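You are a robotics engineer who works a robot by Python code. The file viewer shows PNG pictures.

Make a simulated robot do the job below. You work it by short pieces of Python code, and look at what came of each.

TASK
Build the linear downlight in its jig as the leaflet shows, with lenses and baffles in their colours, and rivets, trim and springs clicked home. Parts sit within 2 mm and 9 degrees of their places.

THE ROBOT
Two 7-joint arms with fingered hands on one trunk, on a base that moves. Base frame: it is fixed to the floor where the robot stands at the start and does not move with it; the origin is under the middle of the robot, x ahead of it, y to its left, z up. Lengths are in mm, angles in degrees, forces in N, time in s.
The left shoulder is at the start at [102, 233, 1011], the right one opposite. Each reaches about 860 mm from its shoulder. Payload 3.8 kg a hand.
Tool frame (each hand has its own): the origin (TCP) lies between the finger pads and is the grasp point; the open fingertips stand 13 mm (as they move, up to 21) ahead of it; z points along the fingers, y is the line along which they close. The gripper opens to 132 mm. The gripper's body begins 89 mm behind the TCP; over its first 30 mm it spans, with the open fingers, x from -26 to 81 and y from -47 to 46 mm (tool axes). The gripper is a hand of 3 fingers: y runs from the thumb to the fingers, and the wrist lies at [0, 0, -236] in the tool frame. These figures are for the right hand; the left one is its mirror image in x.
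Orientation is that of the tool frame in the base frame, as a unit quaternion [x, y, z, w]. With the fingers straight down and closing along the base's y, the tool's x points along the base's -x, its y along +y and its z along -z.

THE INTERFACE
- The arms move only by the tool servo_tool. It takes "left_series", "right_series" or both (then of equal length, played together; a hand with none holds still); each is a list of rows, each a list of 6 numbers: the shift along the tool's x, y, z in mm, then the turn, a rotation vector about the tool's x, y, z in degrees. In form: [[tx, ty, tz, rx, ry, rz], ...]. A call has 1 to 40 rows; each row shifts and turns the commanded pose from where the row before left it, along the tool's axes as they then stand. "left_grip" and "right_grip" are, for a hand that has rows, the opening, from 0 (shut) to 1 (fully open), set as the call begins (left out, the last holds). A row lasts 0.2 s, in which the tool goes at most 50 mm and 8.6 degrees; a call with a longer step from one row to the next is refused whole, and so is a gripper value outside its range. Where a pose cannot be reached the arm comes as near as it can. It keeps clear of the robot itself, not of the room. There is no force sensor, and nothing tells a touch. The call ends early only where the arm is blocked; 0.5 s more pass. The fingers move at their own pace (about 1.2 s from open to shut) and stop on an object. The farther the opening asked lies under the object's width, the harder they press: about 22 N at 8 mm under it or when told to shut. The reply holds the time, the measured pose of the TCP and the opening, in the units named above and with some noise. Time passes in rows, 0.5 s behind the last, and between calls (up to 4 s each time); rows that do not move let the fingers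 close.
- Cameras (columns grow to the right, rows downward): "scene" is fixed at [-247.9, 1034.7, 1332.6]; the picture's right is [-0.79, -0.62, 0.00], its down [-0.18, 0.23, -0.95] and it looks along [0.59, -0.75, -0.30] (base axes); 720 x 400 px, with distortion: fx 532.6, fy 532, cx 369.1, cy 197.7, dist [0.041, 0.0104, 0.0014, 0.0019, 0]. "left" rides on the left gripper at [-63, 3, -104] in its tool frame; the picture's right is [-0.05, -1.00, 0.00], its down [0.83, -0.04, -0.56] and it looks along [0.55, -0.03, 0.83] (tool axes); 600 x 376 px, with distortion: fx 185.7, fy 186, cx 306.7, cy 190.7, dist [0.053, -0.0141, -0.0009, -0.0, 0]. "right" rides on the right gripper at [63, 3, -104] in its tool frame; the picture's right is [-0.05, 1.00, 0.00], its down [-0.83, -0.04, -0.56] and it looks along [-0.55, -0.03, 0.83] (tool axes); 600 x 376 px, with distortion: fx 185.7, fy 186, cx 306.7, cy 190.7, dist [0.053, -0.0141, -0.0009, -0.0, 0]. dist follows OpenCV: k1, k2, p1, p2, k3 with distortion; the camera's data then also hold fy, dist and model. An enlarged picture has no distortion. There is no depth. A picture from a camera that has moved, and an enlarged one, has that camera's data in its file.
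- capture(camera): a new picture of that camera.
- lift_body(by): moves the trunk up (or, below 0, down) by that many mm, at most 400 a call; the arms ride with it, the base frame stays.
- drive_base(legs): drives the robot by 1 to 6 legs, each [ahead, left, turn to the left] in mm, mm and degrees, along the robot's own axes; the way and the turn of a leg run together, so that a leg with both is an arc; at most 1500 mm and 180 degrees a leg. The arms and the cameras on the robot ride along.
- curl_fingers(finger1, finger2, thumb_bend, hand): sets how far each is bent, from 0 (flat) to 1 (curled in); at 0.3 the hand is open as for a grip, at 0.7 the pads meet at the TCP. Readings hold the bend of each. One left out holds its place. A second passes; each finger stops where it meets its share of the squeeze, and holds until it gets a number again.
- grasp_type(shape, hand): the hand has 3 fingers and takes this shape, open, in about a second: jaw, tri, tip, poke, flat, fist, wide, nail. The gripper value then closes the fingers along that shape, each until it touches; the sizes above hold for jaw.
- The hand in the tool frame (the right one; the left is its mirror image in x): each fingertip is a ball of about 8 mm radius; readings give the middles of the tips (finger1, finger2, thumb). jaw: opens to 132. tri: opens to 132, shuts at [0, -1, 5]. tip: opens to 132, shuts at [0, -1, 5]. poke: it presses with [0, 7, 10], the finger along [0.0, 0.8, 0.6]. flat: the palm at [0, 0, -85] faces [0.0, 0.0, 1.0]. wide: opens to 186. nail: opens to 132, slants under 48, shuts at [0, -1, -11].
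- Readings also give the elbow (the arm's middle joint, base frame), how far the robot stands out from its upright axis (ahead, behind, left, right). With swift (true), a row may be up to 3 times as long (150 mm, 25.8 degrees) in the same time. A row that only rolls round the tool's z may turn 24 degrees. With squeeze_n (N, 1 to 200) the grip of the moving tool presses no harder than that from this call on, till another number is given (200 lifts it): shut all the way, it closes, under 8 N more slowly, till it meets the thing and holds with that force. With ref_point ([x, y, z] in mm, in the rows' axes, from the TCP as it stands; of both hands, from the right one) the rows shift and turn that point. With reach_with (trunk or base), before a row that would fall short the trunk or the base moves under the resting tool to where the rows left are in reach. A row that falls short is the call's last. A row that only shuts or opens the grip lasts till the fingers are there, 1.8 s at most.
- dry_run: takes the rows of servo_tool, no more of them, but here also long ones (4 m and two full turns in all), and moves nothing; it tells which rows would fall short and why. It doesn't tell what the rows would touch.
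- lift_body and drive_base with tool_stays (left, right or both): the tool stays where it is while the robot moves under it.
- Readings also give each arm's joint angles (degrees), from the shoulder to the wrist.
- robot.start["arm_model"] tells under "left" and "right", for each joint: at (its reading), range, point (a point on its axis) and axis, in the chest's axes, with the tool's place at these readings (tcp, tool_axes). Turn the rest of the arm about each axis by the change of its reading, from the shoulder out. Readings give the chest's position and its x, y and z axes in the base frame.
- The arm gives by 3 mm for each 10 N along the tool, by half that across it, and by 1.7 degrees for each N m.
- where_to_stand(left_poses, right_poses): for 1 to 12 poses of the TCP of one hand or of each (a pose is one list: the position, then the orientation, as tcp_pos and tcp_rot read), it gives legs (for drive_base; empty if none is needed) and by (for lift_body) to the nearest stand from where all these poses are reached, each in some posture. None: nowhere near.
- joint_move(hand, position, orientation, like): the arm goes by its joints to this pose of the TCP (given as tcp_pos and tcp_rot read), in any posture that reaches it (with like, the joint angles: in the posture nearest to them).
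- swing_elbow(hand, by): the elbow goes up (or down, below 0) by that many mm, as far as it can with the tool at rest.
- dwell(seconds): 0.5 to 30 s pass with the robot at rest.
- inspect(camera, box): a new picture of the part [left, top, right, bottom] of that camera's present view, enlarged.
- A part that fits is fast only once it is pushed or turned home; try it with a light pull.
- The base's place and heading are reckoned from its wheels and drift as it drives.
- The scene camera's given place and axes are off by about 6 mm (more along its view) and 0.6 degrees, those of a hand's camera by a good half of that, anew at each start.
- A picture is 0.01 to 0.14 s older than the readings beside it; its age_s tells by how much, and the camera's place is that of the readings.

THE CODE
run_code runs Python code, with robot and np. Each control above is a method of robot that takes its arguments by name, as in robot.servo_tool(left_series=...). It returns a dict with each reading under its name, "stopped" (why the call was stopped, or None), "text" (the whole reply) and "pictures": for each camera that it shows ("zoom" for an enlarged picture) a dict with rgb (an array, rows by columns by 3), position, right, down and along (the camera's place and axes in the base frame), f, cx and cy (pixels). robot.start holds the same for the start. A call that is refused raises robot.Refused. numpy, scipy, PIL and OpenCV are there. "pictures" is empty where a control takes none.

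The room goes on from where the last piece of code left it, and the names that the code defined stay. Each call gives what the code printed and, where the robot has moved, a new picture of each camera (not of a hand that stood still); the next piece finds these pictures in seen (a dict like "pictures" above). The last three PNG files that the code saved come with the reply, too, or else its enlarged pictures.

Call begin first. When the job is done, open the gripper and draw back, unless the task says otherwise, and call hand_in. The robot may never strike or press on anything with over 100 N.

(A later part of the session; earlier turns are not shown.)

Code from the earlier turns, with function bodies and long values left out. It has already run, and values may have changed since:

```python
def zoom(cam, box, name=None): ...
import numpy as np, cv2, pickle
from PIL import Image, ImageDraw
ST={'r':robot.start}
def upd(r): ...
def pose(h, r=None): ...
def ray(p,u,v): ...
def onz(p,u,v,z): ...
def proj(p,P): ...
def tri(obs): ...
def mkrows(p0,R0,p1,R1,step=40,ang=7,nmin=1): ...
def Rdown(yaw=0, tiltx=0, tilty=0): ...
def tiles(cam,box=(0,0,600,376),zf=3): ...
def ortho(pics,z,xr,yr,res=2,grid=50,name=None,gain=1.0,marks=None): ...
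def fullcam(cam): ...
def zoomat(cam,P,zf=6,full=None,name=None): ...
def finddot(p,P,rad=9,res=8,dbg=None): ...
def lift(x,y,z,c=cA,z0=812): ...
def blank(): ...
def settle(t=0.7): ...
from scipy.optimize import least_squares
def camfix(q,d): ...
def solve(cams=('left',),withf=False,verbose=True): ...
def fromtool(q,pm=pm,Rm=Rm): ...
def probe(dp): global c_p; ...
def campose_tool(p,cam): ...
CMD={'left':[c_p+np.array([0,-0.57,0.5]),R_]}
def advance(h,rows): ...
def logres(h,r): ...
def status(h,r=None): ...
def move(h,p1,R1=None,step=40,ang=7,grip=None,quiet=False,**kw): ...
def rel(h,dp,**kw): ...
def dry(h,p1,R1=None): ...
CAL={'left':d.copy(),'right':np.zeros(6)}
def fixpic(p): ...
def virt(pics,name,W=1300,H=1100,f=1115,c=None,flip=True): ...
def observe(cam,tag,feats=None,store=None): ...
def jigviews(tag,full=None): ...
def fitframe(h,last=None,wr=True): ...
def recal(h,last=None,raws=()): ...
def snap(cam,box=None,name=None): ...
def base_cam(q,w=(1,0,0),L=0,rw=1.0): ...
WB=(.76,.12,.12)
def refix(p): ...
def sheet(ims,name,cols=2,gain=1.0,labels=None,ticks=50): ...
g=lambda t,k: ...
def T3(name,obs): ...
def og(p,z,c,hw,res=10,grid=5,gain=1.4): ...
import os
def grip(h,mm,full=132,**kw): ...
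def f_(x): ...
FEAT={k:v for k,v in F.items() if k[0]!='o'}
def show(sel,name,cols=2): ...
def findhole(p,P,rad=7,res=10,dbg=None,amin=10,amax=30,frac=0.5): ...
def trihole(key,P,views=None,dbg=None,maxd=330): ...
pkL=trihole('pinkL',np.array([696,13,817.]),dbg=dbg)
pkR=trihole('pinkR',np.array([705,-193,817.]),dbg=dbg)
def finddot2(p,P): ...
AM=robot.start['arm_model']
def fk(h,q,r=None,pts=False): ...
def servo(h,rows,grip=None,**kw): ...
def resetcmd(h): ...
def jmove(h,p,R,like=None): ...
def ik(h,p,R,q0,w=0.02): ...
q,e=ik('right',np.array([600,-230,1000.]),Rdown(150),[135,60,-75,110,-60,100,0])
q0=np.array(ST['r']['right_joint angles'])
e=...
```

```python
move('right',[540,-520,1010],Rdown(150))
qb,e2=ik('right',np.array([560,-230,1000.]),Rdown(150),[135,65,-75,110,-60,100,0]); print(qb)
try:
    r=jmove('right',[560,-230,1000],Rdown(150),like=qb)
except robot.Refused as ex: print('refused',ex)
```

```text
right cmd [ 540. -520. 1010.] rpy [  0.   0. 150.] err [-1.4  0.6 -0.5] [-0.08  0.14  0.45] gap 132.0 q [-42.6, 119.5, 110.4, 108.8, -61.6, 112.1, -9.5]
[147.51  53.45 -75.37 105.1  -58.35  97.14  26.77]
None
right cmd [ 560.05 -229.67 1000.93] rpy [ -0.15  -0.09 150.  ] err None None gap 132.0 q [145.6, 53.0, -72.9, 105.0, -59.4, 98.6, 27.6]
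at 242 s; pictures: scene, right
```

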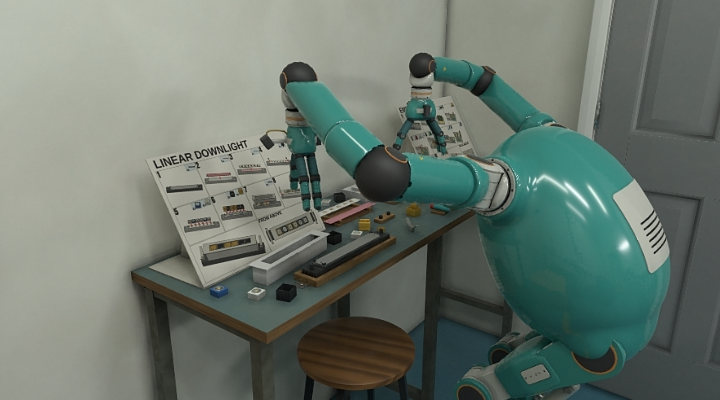

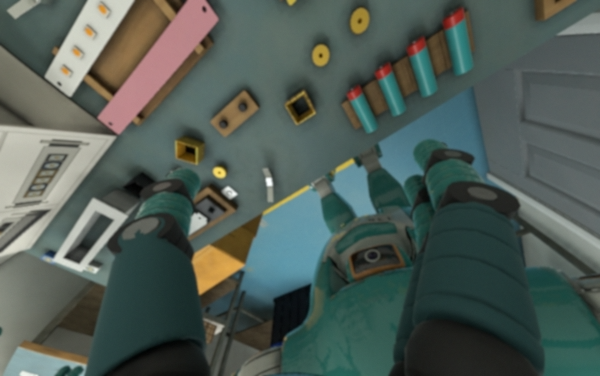

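```python
OBS3=[]
for i,(p,R) in enumerate([([680,-130,940],Rdown(180,0,30)),([660,-130,920],Rdown(100,0,0)),([650,-130,920],Rdown(50,0,0)),([620,-80,900],Rdown(90,0,0)),([600,-60,900],Rdown(180,0,10)),([660,-130,920],Rdown(260,0,0)),([560,-60,920],Rdown(290,0,10)),([740,-150,900],Rdown(200,0,25)),([600,-60,980],Rdown(90,0,-30))]):
    r=move('right',p,R)
    if r['stopped']: break
    f=observe('right','r%d'%(i+1))
blank()
recal('right',raws=[o[3] for o in OBS3])
def solvefixed(cam,obs):
    def res(x):
        out=[]
        for c,t,k,q,uv in obs:
            cc=camfix(base_cam(q,WB),x); P=FEAT[k]
            out.append((proj(cc,P)[0]-uv)/q['f']*np.linalg.norm(P-cc['position']))
        return np.concatenate(out)
    s=least_squares(res,np.zeros(6),loss='soft_l1',f_scale=0.3); print(s.x,'rms',np.sqrt(np.mean(res(s.x)**2)))
    for o,e in zip(obs,res(s.x).reshape(-1,2)): print(o[1],o[2],e,end='; ')
    return s.x
CAL['right']=solvefixed('right',OBS3)
```

```text
right cmd [ 680. -130.  940.] rpy [  0.  30. 180.] err [ 0.7 -0.3 -0.8] [-0.41  0.09 -0.23] gap 132.0 q [144.2, 35.7, -83.0, 98.5, -96.1, 87.7, 4.2]
r1 [('L1', [5.0, 7.0]), ('L2', [5.0, 6.1]), ('L3', [5.0, 5.1]), ('L5', [4.9, 3.2]), ('L6', [5.1, 2.4]), ('W2', [-0.3, 8.2]), ('W3', [7.1, 3.4])]
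right cmd [ 660. -130.  920.] rpy [  0.   0. 100.] err [-0.8 -0.2 -1.4] [-0.25  0.06 -0.18] gap 132.0 q [139.6, 31.4, -79.9, 76.0, -71.4, 94.2, 65.4]
r2 [('L1', [6.2, -0.3]), ('L2', [6.2, -1.2]), ('L3', [6.2, -2.0]), ('L5', [6.0, -3.9]), ('L6', [6.2, -4.5]), ('W2', [1.7, 0.5]), ('W3', [8.1, -3.6])]
right cmd [ 650. -130.  920.] rpy [ 0.  0. 50.] err [-0.5 -1.2 -0.8] [-0.3   0.11  0.05] gap 132.0 q [142.4, 32.7, -84.0, 78.8, -67.8, 91.0, 116.1]
r3 [('L1', [2.1, -1.4]), ('L2', [2.2, -2.1]), ('L3', [2.3, -3.0]), ('L5', [2.2, -4.8]), ('L6', [2.5, -5.4]), ('W1', [-3.1, 7.2]), ('W3', [4.6, -4.5])]
right cmd [620. -80. 900.] rpy [ 0.  0. 90.] err [-0.5 -1.3 -1.9] [-0.41  0.08  0.32] gap 132.0 q [140.2, 24.6, -80.2, 77.2, -71.6, 91.5, 82.5]
r4 [('B1', [3.2, 9.5]), ('L3', [7.0, -3.4]), ('L5', [6.8, -5.2]), ('L6', [7.1, -6.0]), ('W1', [0.9, 9.1]), ('W2', [2.0, -0.9]), ('W3', [9.2, -5.0])]
right cmd [600. -60. 900.] rpy [  0.  10. 180.] err [ 1.5 -2.4 -0.3] [-0.26  0.13  0.32] gap 132.0 q [139.8, 22.2, -76.7, 85.6, -82.5, 91.9, 3.5]
r5 [('W2', [3.1, 5.3])]
right cmd [ 660. -130.  920.] rpy [   0.    0. -100.] err [ 1.  -1.3 -1.2] [-0.07  0.09  0.34] gap 132.0 q [133.2, 29.9, -69.8, 76.0, -79.3, 100.6, -93.5]
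r6 [('L3', [-0.5, 6.4]), ('L5', [-0.7, 5.0]), ('L6', [-0.6, 4.4]), ('W3', [0.8, 5.1])]
right cmd [560. -60. 920.] rpy [  0.  10. -70.] err [ 0.3  1.6 -0.9] [ 0.07 -0.1   0.02] gap 132.0 q [131.2, 25.8, -63.3, 89.7, -77.4, 93.4, -105.1]
r7 [('L1', [1.8, 3.6]), ('W2', [-3.2, 4.8])]
right cmd [ 740. -150.  900.] rpy [   0.   25. -160.] err [ 0.8 -0.7 -1.2] [0.1  0.16 0.19] gap 132.0 q [128.1, 40.2, -71.6, 91.3, -101.3, 83.9, -29.9]
r8 [('L1', [2.0, 8.2]), ('L2', [2.0, 7.1]), ('L3', [2.0, 6.0]), ('L5', [2.1, 3.7]), ('L6', [2.3, 2.9]), ('W3', [4.5, 4.0])]
right cmd [600. -60. 980.] rpy [  0. -30.  90.] err [ 0.9 -0.1 -1.6] [-0.08  0.32 -0.25] gap 132.0 q [127.2, 37.4, -57.7, 95.6, -78.1, 78.8, 89.9]
r9 [('L1', [4.1, -6.0]), ('L2', [4.0, -6.4]), ('L3', [4.0, -6.7]), ('W2', [2.3, -5.4])]
right frame fit [ 0.11 -0.64 -0.65 -0.21  0.08 -0.01] n 9 chi 1.0123204139204085
[ 2.64  1.91  6.73 -0.03  0.1  -0.01] rms 0.5183804365382982
r1 L1 [-0.14  0.03]; r1 L2 [-0.07  0.07]; r1 L3 [-0.02  0.01]; r1 L5 [ 0.04 -0.12]; r1 L6 [0.25 0.  ]; r1 W2 [ 0.28 -0.03]; r1 W3 [ 0.16 -0.1 ]; r2 L1 [0.18 0.27]; r2 L2 [0.18 0.31]; r2 L3 [0.2  0.37]; r2 L5 [-0.    0.72]; r2 L6 [0.2 0.5]; r2 W2 [-0.2  -0.06]; r2 W3 [0.34 0.5 ]; r3 L1 [-0.22 -0.04]; r3 L2 [-0.22 -0.11]; r3 L3 [-0.12 -0.08]; r3 L5 [-0.14  0.15]; r3 L6 [-0.13 -0.15]; r3 W1 [-1.62 -0.02]; r3 W3 [-0.01 -0.36]; r4 B1 [0.17 0.35]; r4 L3 [0.17 0.15]; r4 L5 [-0.22  0.2 ]; r4 L6 [-0.07 -0.24]; r4 W1 [-0.47 -0.04]; r4 W2 [-0.    0.15]; r4 W3 [-0.03 -0.1 ]; r5 W2 [-0.62  0.08]; r6 L3 [ 1.29 -0.21]; r6 L5 [ 1.34 -0.01]; r6 L6 [1.1  0.23]; r6 W3 [1.7  0.01]; r7 L1 [-0.01 -0.76]; r7 W2 [ 0.09 -0.21]; r8 L1 [-1.5  -0.82]; r8 L2 [-1.16 -0.71]; r8 L3 [-0.99 -0.63]; r8 L5 [-0.81 -0.53]; r8 L6 [-0.57 -0.34]; r8 W3 [-0.73 -0.76]; r9 L1 [0.43 0.25]; r9 L2 [0.47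 0.4 ]; r9 L3 [0.62 0.6 ]; r9 W2 [-0.25 -0.01];
at 272 s; pictures: scene, right, b.png
```

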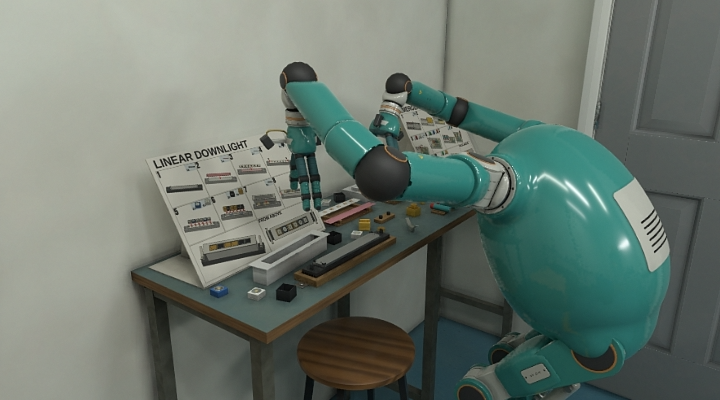

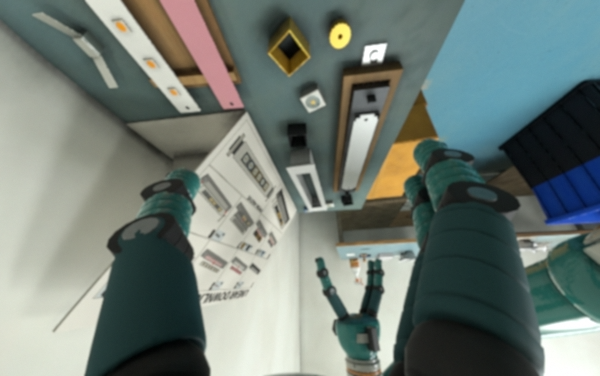

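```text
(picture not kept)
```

```python
rc=snap('right')['position']; print(rc)
move('left',[600,90,1030],Rdown(90,0,15))
def toolview(pics,h,x=0,yr=(-45,45),zr=(-30,20),res=10,gain=1.3,grid=5):
    # orthographic picture on the plane tool-x = x of hand h
    p,R=CMD[h]
    if isinstance(pics,dict): pics=[pics]
    ys=np.arange(yr[0],yr[1],1/res);zs=np.arange(zr[0],zr[1],1/res)
    Z,Y=np.meshgrid(zs,ys,indexing='ij')
    P=p+R.apply(np.stack([np.full(Y.size,x),Y.ravel(),Z.ravel()],1))
    uv=proj(pics[0],P).astype(np.float32)
    im=cv2.remap(pics[0]['rgb'],uv[:,0].reshape(Y.shape),uv[:,1].reshape(Y.shape),cv2.INTER_CUBIC)
    im=Image.fromarray((255*(im/255.)**(1/gain)).astype(np.uint8)); d=ImageDraw.Draw(im,'RGBA')
    for y in np.arange(np.ceil(yr[0]/grid)*grid,yr[1],grid):
        c=(y-yr[0])*res; d.line([(c,0),(c,im.size[1])],fill=(255,255,0,60)); d.text((c+2,2),'%g'%y,fill='yellow')
    for z in np.arange(np.ceil(zr[0]/grid)*grid,zr[1],grid):
        c=(z-zr[0])*res; d.line([(0,c),(im.size[0],c)],fill=(255,255,0,60)); d.text((2,c),'%g'%z,fill='yellow')
    return np.array(im)
ims=[]
for sh,w in [('nail',38),('nail',24),('jaw',28)]:
    r=upd(robot.grasp_type(shape=sh,hand='left')) if sh!=ST['r']['left_shape'] else None
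    grip('left',w); r=settle(1.0); print(r['left_fingertips'],r['left_finger_gap'])
    a=zoomat('right',CMD['left'][0],5)
    ims.append(toolview(a,'left',x=6,zr=(-25,20) if sh=='jaw' else (-30,8),yr=(-50,50)))
sheet(ims,'o1.png',cols=1,ticks=0)
```

```text
[ 594.89 -159.31 1035.17]
left cmd [ 600.   90. 1030.] rpy [ 0. 15. 90.] err [ 0.3 -0.4 -0.4] [ 0.13  0.08 -0.01] gap 131.5 q [139.3, 96.8, -74.9, 102.4, -53.8, 102.2, 45.1]
gap 38.4 [[-12.2, 27.7, -10.8], [12.2, 27.5, -10.9], [0.4, -28.1, -12.2]] [0.63, 0.63, 0.46]
[[-12.2, 27.7, -10.8], [12.2, 27.5, -10.9], [0.4, -28.1, -12.2]] 38.4
gap 23.5 [[-11.6, 18.6, -10.9], [11.9, 18.5, -10.1], [0.2, -21.6, -13.3]] [0.69, 0.69, 0.52]
[[-12.2, 20.2, -10.8], [11.9, 20.1, -11.4], [0.2, -20.8, -11.4]] 23.9
gap 28.8 [[-12.0, 19.5, 5.1], [12.8, 19.6, 5.0], [0.4, -22.5, 3.0]] [0.63, 0.63, 0.61]
[[-11.7, 21.7, 4.7], [12.5, 22.6, 4.7], [0.1, -22.9, 4.2]] 27.6
at 285 s; pictures: scene, left, o1.png
```

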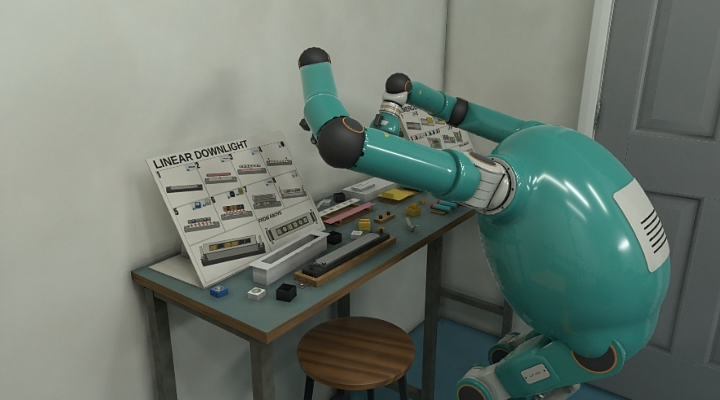

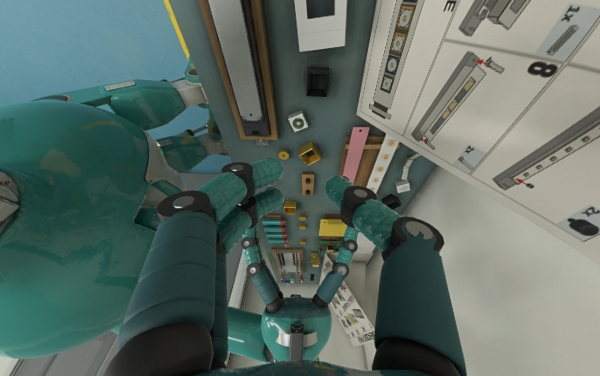

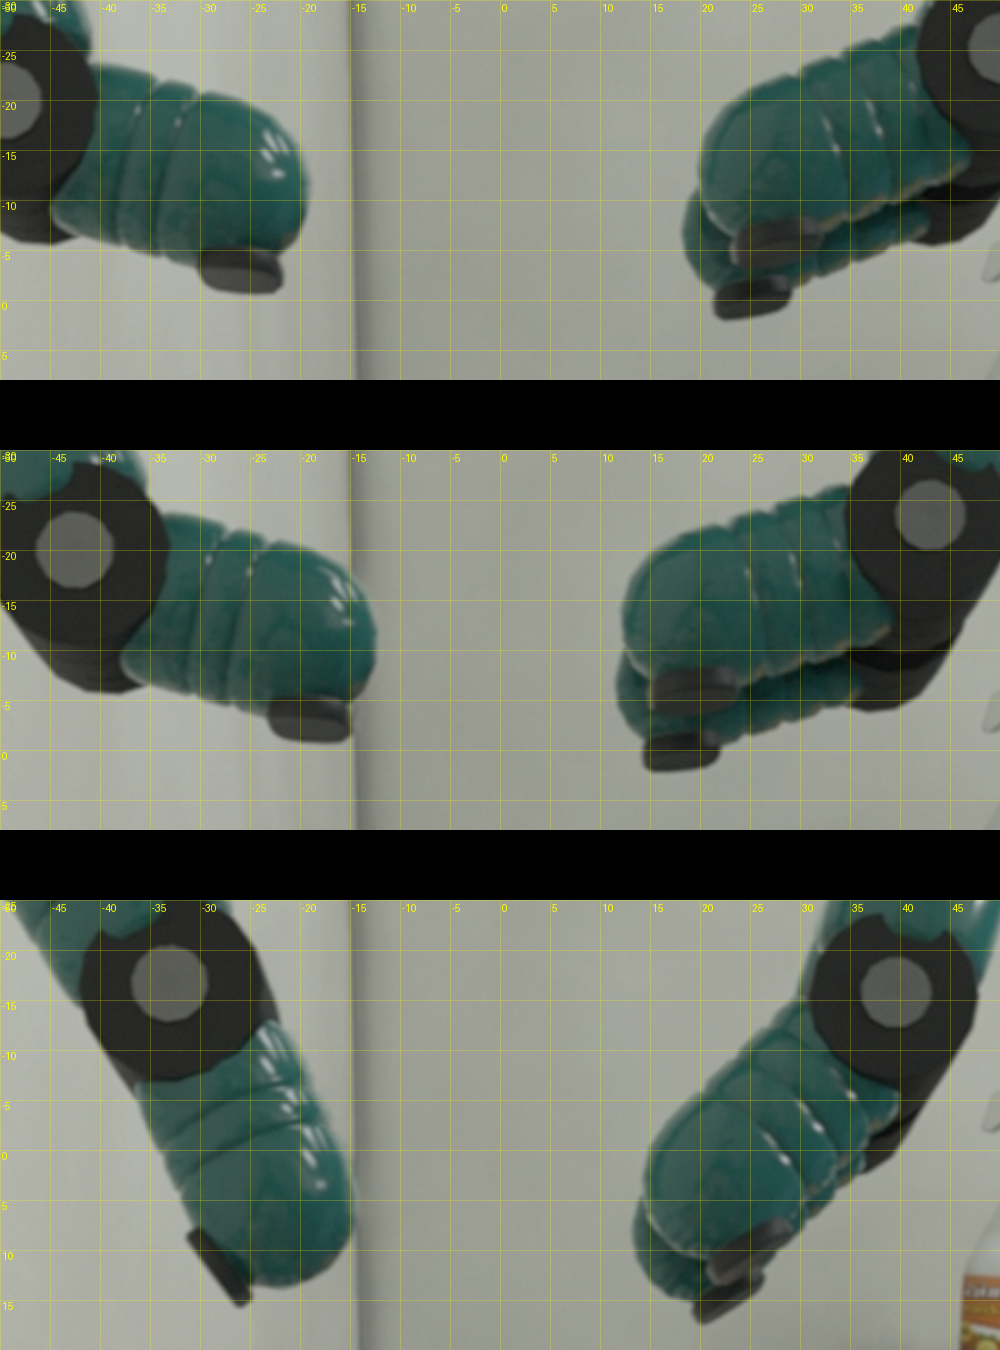

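```python
def actual(h,p=None):
    p=p or snap(h); raw=p['raw']; b=base_cam(raw,WB); tp,R=campose_tool(b,h); return tp,R
def goto(h,p,R,tol=0.07,n=3,**kw):
    r=move(h,p,R,quiet=True,**kw)
    if r['stopped']: return r
    for i in range(n):
        settle(0.5); tp,Ra=actual(h)
        e=Ra*R.inv(); ed=np.degrees(e.as_rotvec())
        if np.abs(ed).max()<tol or i==n-1: break
        r=move(h,p,e.inv()*CMD[h][1],quiet=True)
    print('goto',h,np.array(p),'rot err',ed,'pos est',tp-p,'q',ST['r'][h+'_joint angles'])
    return r
move('right',[540,-380,1000],Rdown(200))
pk=(pkL+pkR)/2
move('left',[650,-60,960],Rdown(92.47))
grip('left',38)
goto('left',[pk[0]+0.4,pk[1],860],Rdown(92.47))
a=snap('left',None); 
ortho(tiles('left',(200,0,400,330),3),817.7,(660,790),(-215,40),4,grid=10,name='o1.png',marks=[pkL,pkR,pk])
```

```text
right cmd [ 540. -380. 1000.] rpy [  -0.    0. -160.] err [-1.1 -0.4 -1.6] [0.11 0.02 0.04] gap 132.0 q [133.6, 78.1, -58.3, 119.7, -56.9, 107.7, -30.5]
left cmd [650. -60. 960.] rpy [ 0.    0.   92.47] err [-1.7  0.  -0.4] [-0.   0.  -0.2] gap 27.6 q [140.5, 67.0, -80.4, 100.3, -65.9, 97.9, 68.1]
gap 37.2 [[-12.2, 26.6, 4.5], [11.5, 26.6, 5.2], [0.1, -28.0, 3.5]] [0.59, 0.59, 0.59]
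goto left [701.73 -92.68 860.  ] rot err [-0.07 -0.1  -0.18] pos est [-0.27 -0.29 -0.01] q [131.8, 58.0, -85.4, 93.0, -74.5, 88.0, 65.5]
at 294 s; pictures: scene, right, left, o1.png
```

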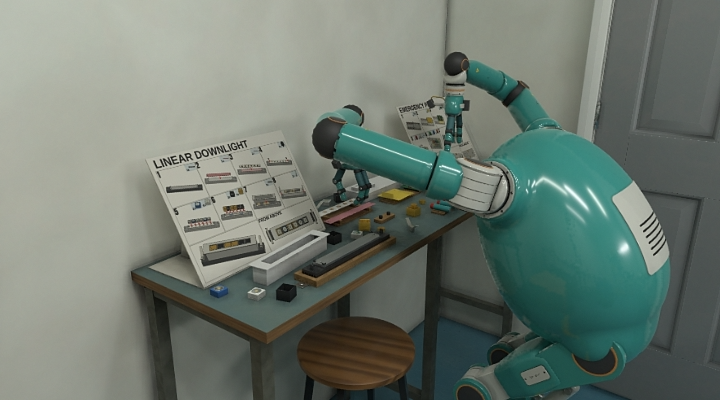

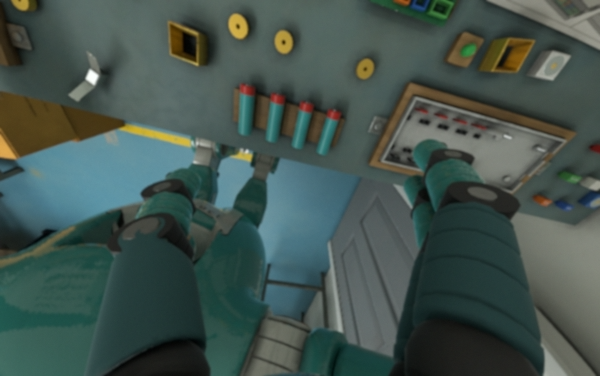

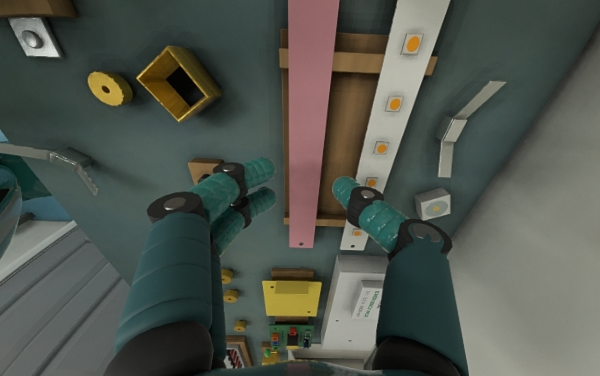

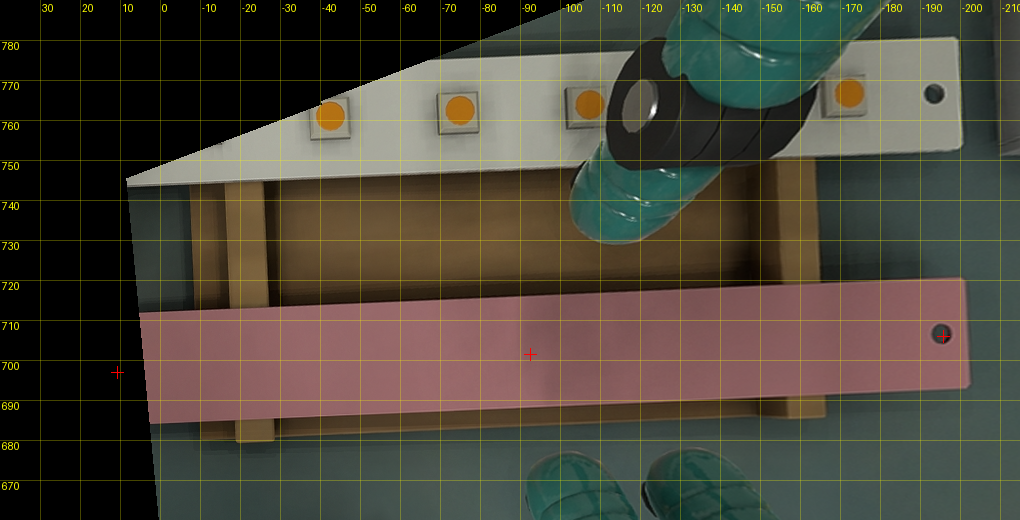

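```python
def stripedges(pics,z,c,ang,srange,chan,hw=19,res=8,dbg=None):
    # samples along a strip with centre c (xy) and angle ang (as the jig's: + means x grows toward -y)
    a=np.radians(ang); u=np.array([np.sin(a),-np.cos(a),0]); n=np.array([np.cos(a),np.sin(a),0])
    out=[]
    ts=np.arange(-hw,hw,1/res)
    for s in srange:
        for p in pics:
            P=np.array([c[0],c[1],z])+np.outer(ts,n)[None]+((s+np.linspace(-1.5,1.5,7))[:,None,None]*u)
            uv=proj(p,P.reshape(-1,3)).astype(np.float32); h,w=p['rgb'].shape[:2]
            if uv.min()<1 or uv[:,0].max()>w-2 or uv[:,1].max()>h-2: continue
            im=cv2.remap(p['rgb'],uv[:,0].reshape(7,-1),uv[:,1].reshape(7,-1),cv2.INTER_LINEAR).astype(float).mean(0)
            col=np.median(im[(np.abs(ts)>7)&(np.abs(ts)<10)],0)
            f=chan(im,col); gr=np.gradient(cv2.GaussianBlur(f[None],(0,0),1.0)[0])
            es=[]
            for sg in (-1,1):
                m=(sg*ts>11)&(sg*ts<17); idx=np.where(m)[0]; i=idx[np.argmax(sg*gr[idx])]
                wgt=np.clip(sg*gr[i-2:i+3],0,None); es.append((ts[i-2:i+3]*wgt).sum()/max(wgt.sum(),1e-9))
            out.append((s,es[0],es[1])); break
    return np.array(out)
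cdiff=lambda im,col: np.minimum(np.linalg.norm(im-col,axis=1),45)
move('left',[701.2,pk[1],824.3],step=10); settle(0.5)
T=tiles('left',(250,0,350,330),5)
E=stripedges(T,817.7,pk,2.47,np.arange(-70,105,12),cdiff); print(np.c_[E[:,0],(E[:,1]+E[:,2])/2,E[:,2]-E[:,1]].T)
grip('left',0,squeeze_n=6); r=settle(1.0); print(r['left_finger_gap'],r['left_fingertips'])
T=tiles('left',(250,0,350,330),5)
E=stripedges(T,817.7,pk,2.47,np.arange(-70,105,12),cdiff); print(np.c_[E[:,0],(E[:,1]+E[:,2])/2,E[:,2]-E[:,1]].T)
a=zoomat('left',[701,-93,817],4,name='z1.png'); b=zoomat('scene',[701,-93,817],6,name='z2.png')
```

```text
left cmd [701.2  -92.68 824.3 ] rpy [ 0.13 -0.03 92.78] err [-1.4  -0.12 -0.7 ] [-0.02 -0.13 -0.67] gap 37.4 q [128.4, 57.5, -86.4, 94.5, -77.4, 84.5, 66.5]
[[-70.   -58.   -46.   -34.   -22.   -10.     2.    14.    26.    38.    50.    62.    74.    86.    98.  ]
 [  0.85   0.81   0.81   0.81   0.82   0.8    0.86   0.85   0.87   0.83   0.86   0.82   0.78   0.78   0.8 ]
 [ 27.77  27.71  27.65  27.66  27.64  27.72  27.81  27.78  27.85  27.84  27.64  27.68  27.74  27.72  27.65]]
gap 24.3 [[-12.1, 20.8, 4.5], [11.9, 20.4, 5.4], [-0.5, -19.1, 3.9]] [0.63, 0.63, 0.63]
23.4 [[-12.1, 20.8, 4.5], [11.9, 20.4, 5.4], [-0.9, -20.2, 3.9]]
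[[-70.   -58.   -46.   -34.   -22.   -10.     2.    14.    26.    38.    50.    62.    74.    86.    98.  ]
 [ -0.57  -0.55  -0.53  -0.51  -0.52   6.62  -1.56   0.1   -0.42  -0.48  -0.45  -0.45  -0.4   -0.43  -0.4 ]
 [ 27.64  27.58  27.5   27.5   27.52  13.25  25.42  26.5   27.64  27.71  27.6   27.6   27.5   27.55  27.5 ]]
at 298 s; pictures: scene, left, z1.png, z2.png
```

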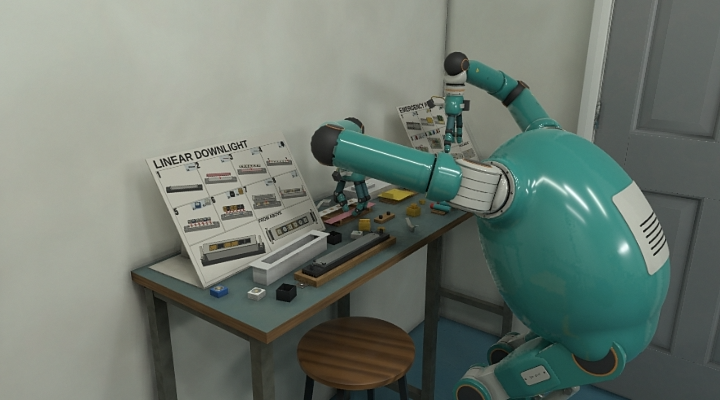

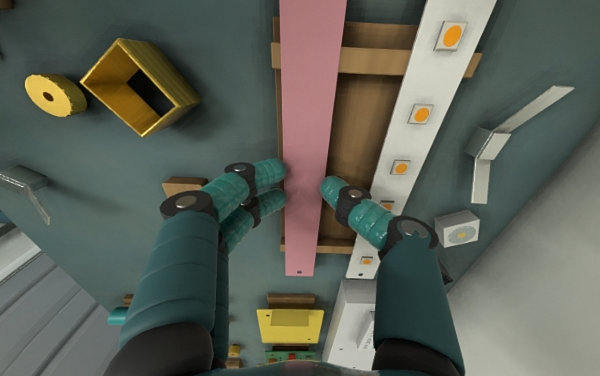

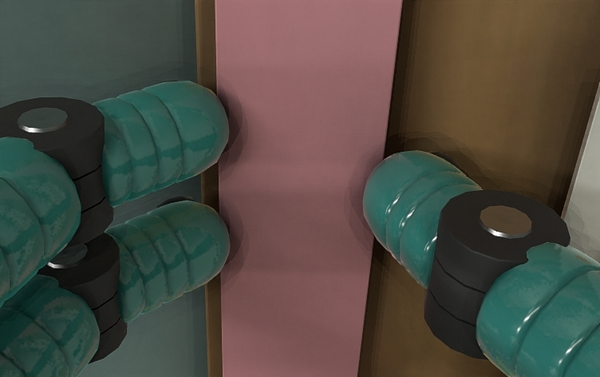

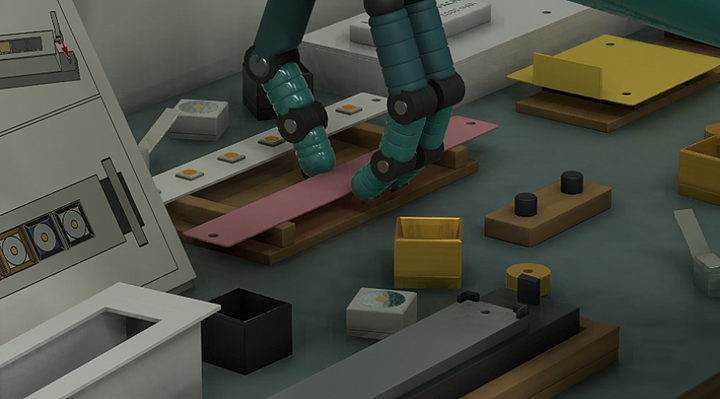

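```python
rel('left',[0,0,8],step=4); r=settle(0.5); print(r['left_finger_gap'])
T=tiles('left',(250,0,350,330),5)
E=stripedges(T,825.7,pk,2.47,np.arange(-70,105,12),cdiff); print(np.c_[E[:,0],(E[:,1]+E[:,2])/2,E[:,2]-E[:,1]].T)
b=zoomat('scene',[701,-93,817],6,name='z2.png')
```

```text
left cmd [701.2  -92.68 832.3 ] rpy [ 0.13 -0.03 92.78] err [-0.8  -0.42 -0.8 ] [-0.02 -0.13 -0.51] gap 16.8 q [129.1, 57.7, -86.0, 94.3, -76.8, 85.4, 66.4]
0.0
[[-70.   -58.   -46.   -34.   -22.   -10.     2.    14.    26.    38.    50.    62.    74.    86.    98.  ]
 [ -0.79  -0.76  -0.75  -0.75  -0.74  -1.76  -1.88  -2.46  -5.53  -0.77  -0.63  -0.71  -0.64  -0.65  -0.74]
 [ 25.86  25.78  25.78  25.79  25.9   28.33  25.94  28.52  11.06  25.97  25.76  25.85  25.75  25.75  25.47]]
at 299 s; pictures: scene, left, z2.png
```

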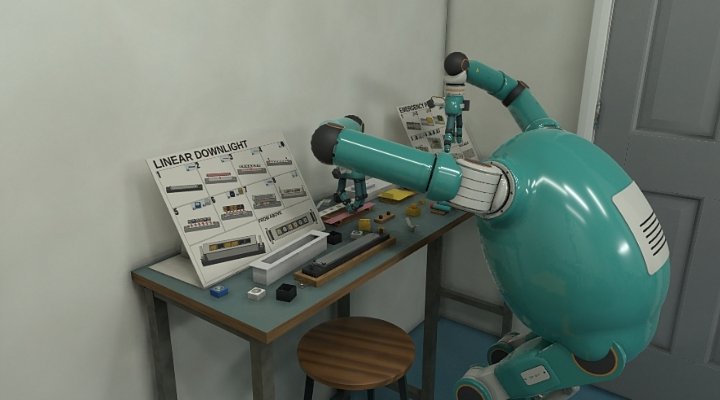

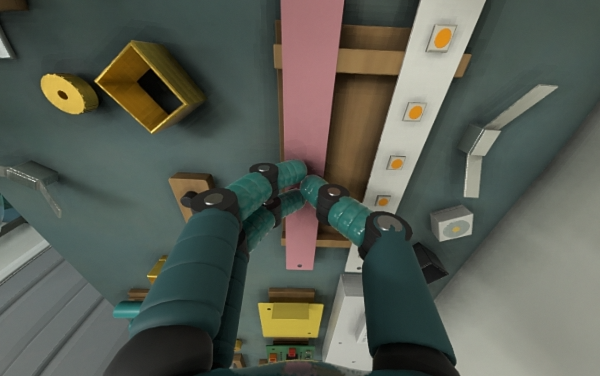

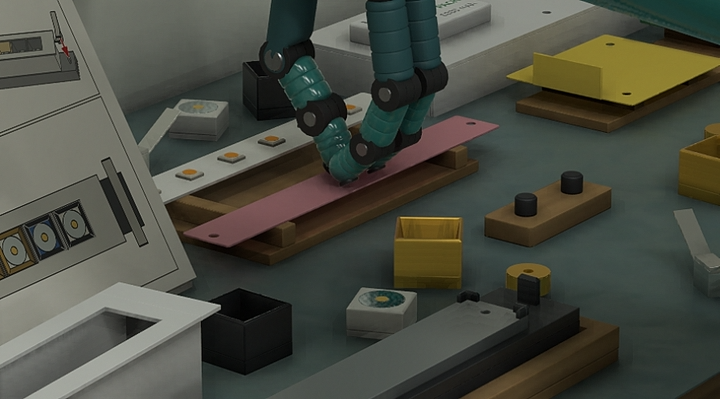

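```python
rel('left',[0,0,8],step=4,quiet=True)
grip('left',38,squeeze_n=200)
show([('g1','rack'),('g2','rack'),('g3','rack'),('g5','rack')],'o1.png')
```

```text
gap 36.8 [[-11.9, 26.0, 6.3], [13.0, 27.5, 5.3], [0.5, -27.8, 5.0]] [0.58, 0.59, 0.59]
at 302 s; pictures: scene, left, o1.png
```

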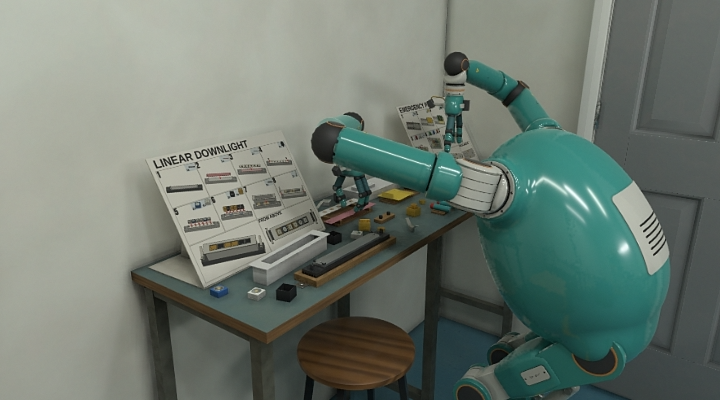

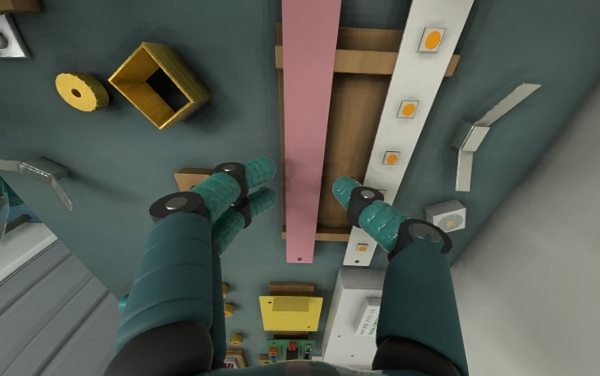

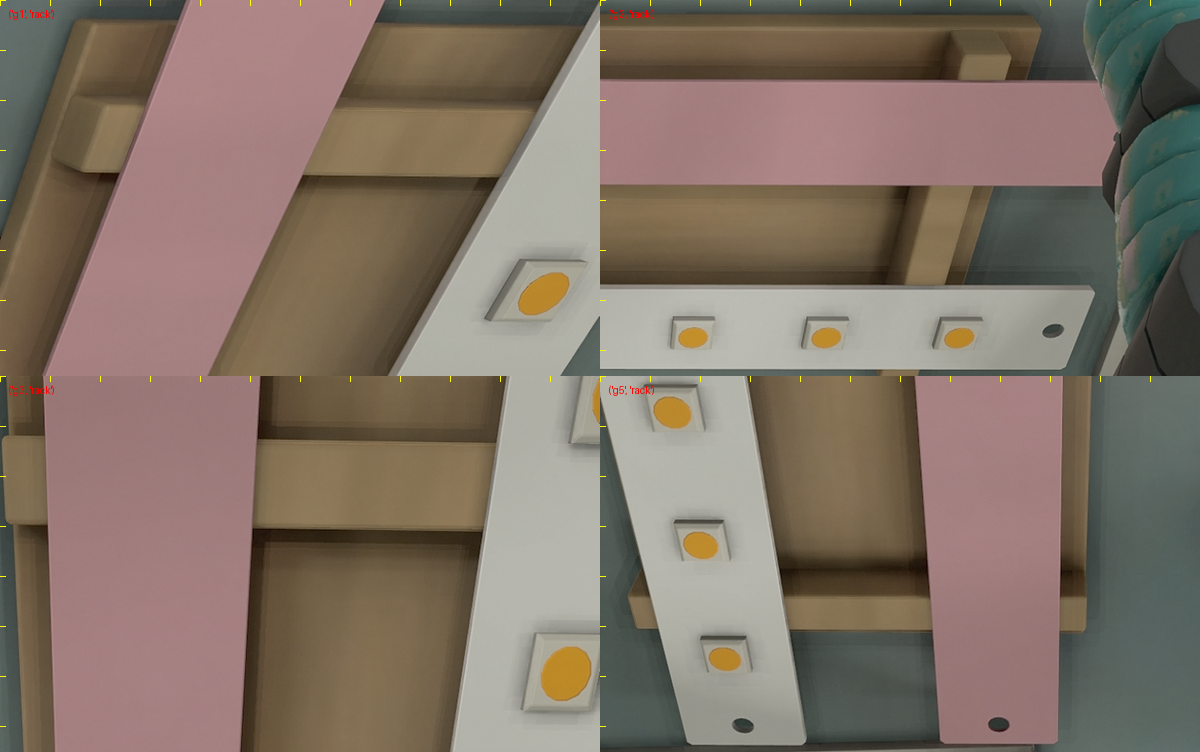

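```python
T3('base top corner',[(g('g1','rack'),97,23),(g('g2','rack'),441,28),(g('g3','pinkL'),166,228)])
T3('base bottom corner',[(g('g1','rack'),75,19),(g('g2','rack'),435,15)])
T3('bar top corner',[(g('g1','rack'),106,104),(g('g2','rack'),410,55),(g('g3','rack'),2,60)])
```

```text
base top corner [678.39  -8.94 806.47] [0.4  0.48 0.45]
base bottom corner [678.15  -8.91 801.53] [0.03 0.03]
bar top corner [678.78 -18.89 816.13] [0.24 0.52 0.51]
at 302 s; pictures: none, as the robot has not moved
```

```python
def pe(z,c=None,ang=2.47,sr=np.r_[-70:-20:12,38:105:12]):
    T=tiles('left',(250,0,350,330),5)
    E=stripedges(T,z,pk if c is None else c,ang,sr,cdiff); print(np.c_[E[:,0],(E[:,1]+E[:,2])/2,E[:,2]-E[:,1]].T); return E
move('left',[700.6,pk[1],821.0],step=8); settle(0.5)
pe(817.5)
grip('left',0,squeeze_n=6); r=settle(1.0); print(r['left_finger_gap'],r['left_fingertips'])
pe(817.5)
rel('left',[0,0,6],step=3); r=settle(0.5); print(r['left_finger_gap'],r['left_fingertips'])
pe(823.5)
b=zoomat('scene',[701,-93,817],6,name='z2.png')
```

```text
left cmd [700.6  -92.68 821.  ] rpy [ 0.13 -0.03 92.78] err [-1.7  -1.22 -0.8 ] [-0.11 -0.05 -0.51] gap 37.1 q [127.9, 57.4, -86.2, 94.7, -77.8, 84.4, 66.7]
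[[-70.   -58.   -46.   -34.   -22.    38.    50.    62.    74.    86.    98.  ]
 [ -1.14  -1.08  -1.07  -1.09  -1.03  -0.85  -0.84  -0.81  -0.8   -0.76  -0.73]
 [ 27.76  27.66  27.64  27.71  27.66  27.86  27.75  27.77  27.78  27.76  27.71]]
gap 23.6 [[-11.8, 19.3, 5.5], [11.4, 19.8, 5.4], [-0.6, -19.5, 4.4]] [0.63, 0.63, 0.63]
13.0 [[-11.2, 11.4, 3.9], [11.4, 12.9, 3.9], [0.1, -10.8, 0.9]]
[[-70.   -58.   -46.   -34.   -22.    38.    50.    62.    74.    86.    98.  ]
 [  1.08  -0.63   2.04   0.73   0.21  -0.71  -0.75  -0.45  -1.82  -0.28   1.26]
 [ 24.33  29.15  29.46  26.43  32.46  28.09  30.85  26.33  29.13  27.99  30.54]]
left cmd [700.6  -92.68 827.  ] rpy [ 0.13 -0.03 92.78] err [-1.   -0.82  0.7 ] [-0.02 -0.13 -0.51] gap 7.1 q [128.4, 57.6, -85.9, 94.5, -77.4, 85.1, 66.6]
5.6 [[-12.0, 7.3, 3.8], [12.0, 9.6, 3.6], [-0.4, -7.3, 2.6]]
[[-70.   -58.   -46.   -34.   -22.    38.    50.    62.    74.    86.    98.  ]
 [  1.69  -2.06  -2.17  -1.69  -1.88  -2.68  -1.46   1.02   1.41   1.07   1.4 ]
 [ 26.37  28.85  29.57  29.61  29.25  27.6   30.94  26.45  26.07  24.08  26.3 ]]
at 307 s; pictures: scene, left, z2.png
```

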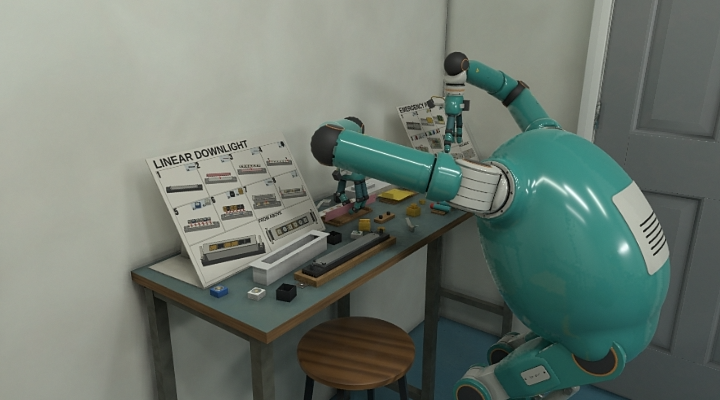

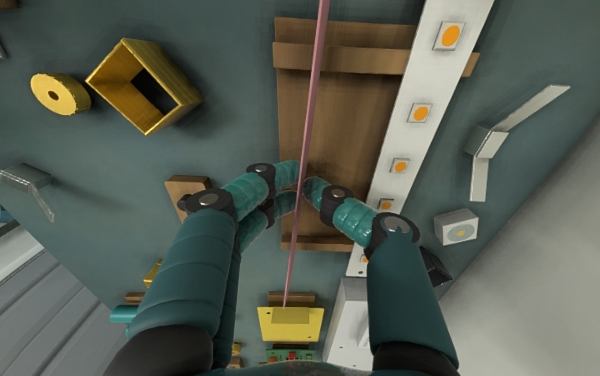

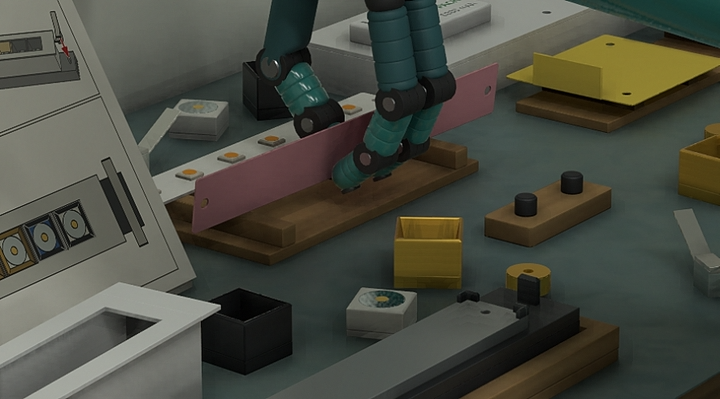

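```python
import glob
fs=sorted(glob.glob('*_zoom.png'),key=lambda s:int(s.split('_')[0])); print(fs[-18:])
ims=[np.array(Image.open(f).convert('RGB'))[:376,:600] for f in [fs[-11],fs[-9],fs[-6],fs[-4]]]
sheet(ims,'o1.png',gain=1.3)
```

```text
[]
Traceback (most recent call last):
  File "code56", line 4, in <module>
    ims=[np.array(Image.open(f).convert('RGB'))[:376,:600] for f in [fs[-11],fs[-9],fs[-6],fs[-4]]]
                                                                     ~~^^^^^
IndexError: list index out of range
at 307 s; pictures: none, as the robot has not moved
```

```python
print(os.getcwd(),len(os.listdir('.')),sorted(os.listdir('.'))[:30])
a=zoomat('left',[701,-93,825],4,name='z1.png')
a=snap('left',[230,0,380,94],'z2.png')
```

```text
/workdir/runs/start0 13 ['.link', '.mark', '.new', '.shown', 'b.png', 'now.json', 'o1.png', 'o2.png', 'pics', 'printed.txt', 'z1.png', 'z2.png', 'z3.png']
at 307 s; pictures: z1.png, z2.png
```

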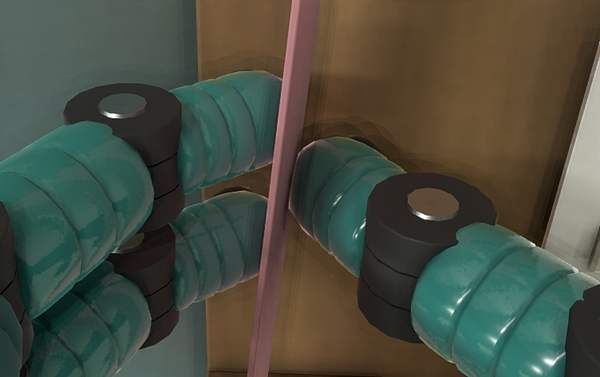

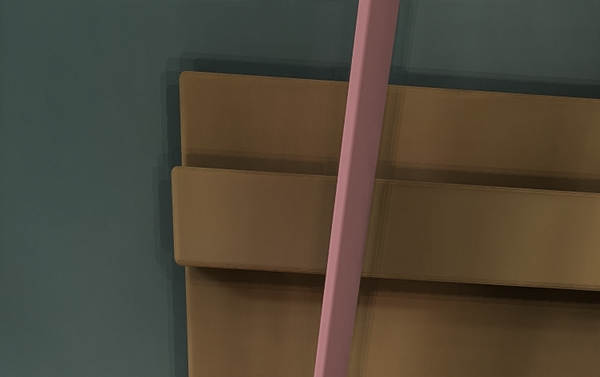

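```python
fs=sorted(glob.glob('pics/*zoom.png'),key=lambda s:int(os.path.basename(s).split('_')[0])); print(len(fs),fs[-22:])
```

```text
610 ['pics/954_zoom.png', 'pics/955_zoom.png', 'pics/956_zoom.png', 'pics/958_zoom.png', 'pics/965_zoom.png', 'pics/966_zoom.png', 'pics/967_zoom.png', 'pics/968_zoom.png', 'pics/969_zoom.png', 'pics/972_zoom.png', 'pics/973_zoom.png', 'pics/974_zoom.png', 'pics/975_zoom.png', 'pics/976_zoom.png', 'pics/979_zoom.png', 'pics/980_zoom.png', 'pics/981_zoom.png', 'pics/982_zoom.png', 'pics/983_zoom.png', 'pics/985_zoom.png', 'pics/988_zoom.png', 'pics/989_zoom.png']
at 307 s; pictures: none, as the robot has not moved
```

```python
ims=[np.array(Image.open('pics/%d_zoom.png'%i).convert('RGB'))[:376,:600] for i in (972,974,975,976)]
sheet(ims,'o1.png',gain=1.3)
```

```text
at 307 s; pictures: o1.png
```

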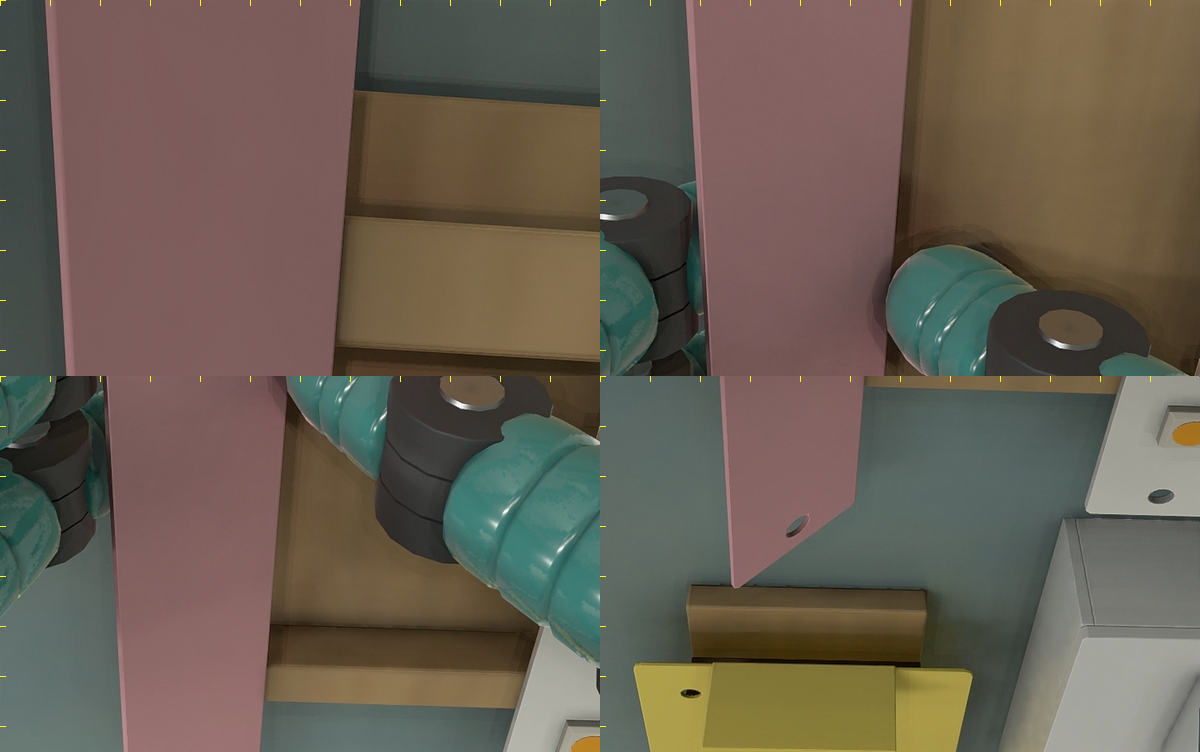

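```python
move('left',[708.5,pk[1],826.5],Rdown(92.47,12,0),step=4,ang=3)
b=zoomat('scene',[701,-93,817],6,name='z1.png')
grip('left',12); r=settle(0.7)
b=zoomat('scene',[701,-93,817],6,name='z2.png')
```

```text
left cmd [708.5  -92.68 826.5 ] rpy [-12.     0.    92.47] err [-0.4  -0.02 -0.1 ] [ 0.18  0.07 -0.33] gap 4.5 q [128.7, 60.2, -87.7, 104.6, -89.4, 78.9, 75.4]
gap 9.9 [[-12.3, 10.7, 6.0], [11.9, 12.7, 4.0], [-0.2, -10.3, 2.7]] [0.69, 0.68, 0.68]
at 310 s; pictures: scene, left, z1.png, z2.png
```

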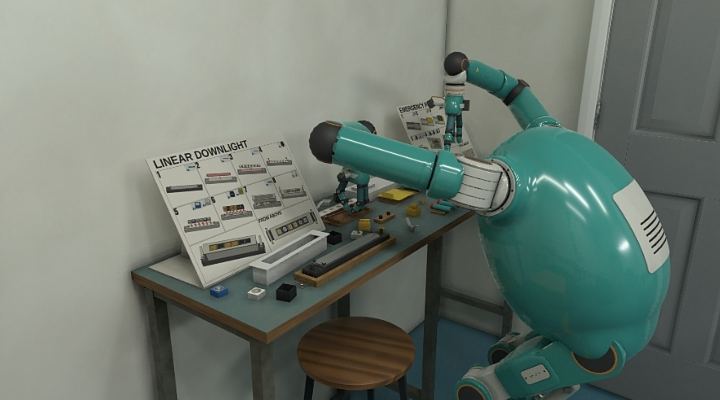

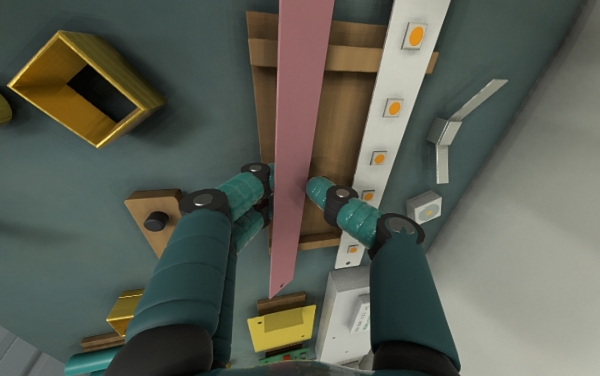

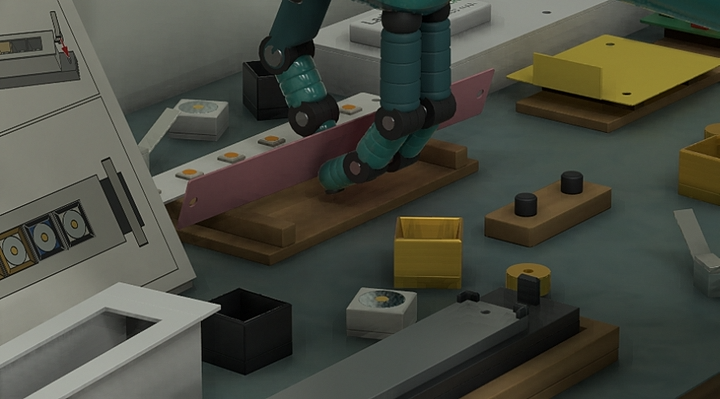

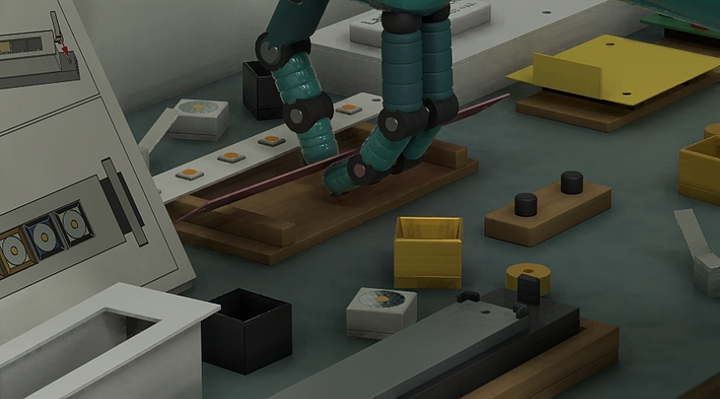

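```python
move('left',[705,pk[1],826.0],Rdown(92.47,4,0),step=1.5,ang=2,grip=22/132); settle(0.5)
b=zoomat('scene',[701,-93,817],6,name='z1.png')
move('left',[699,pk[1],826.0],Rdown(92.47,0,0),step=1.5,ang=2,grip=40/132); settle(0.7)
b=zoomat('scene',[701,-93,817],6,name='z2.png')
```

```text
left cmd [705.   -92.68 826.  ] rpy [-4.    0.   92.47] err [-1.2  -1.22 -0.1 ] [-0.01  0.19 -0.12] gap 20.8 q [127.8, 58.0, -86.4, 97.3, -81.4, 82.6, 68.9]
left cmd [699.   -92.68 826.  ] rpy [ 0.    0.   92.47] err [-2.   -0.32 -0.2 ] [ 0.08 -0.08 -0.2 ] gap 38.1 q [127.3, 57.3, -85.9, 94.9, -77.9, 84.5, 66.9]
at 314 s; pictures: scene, left, z1.png, z2.png
```

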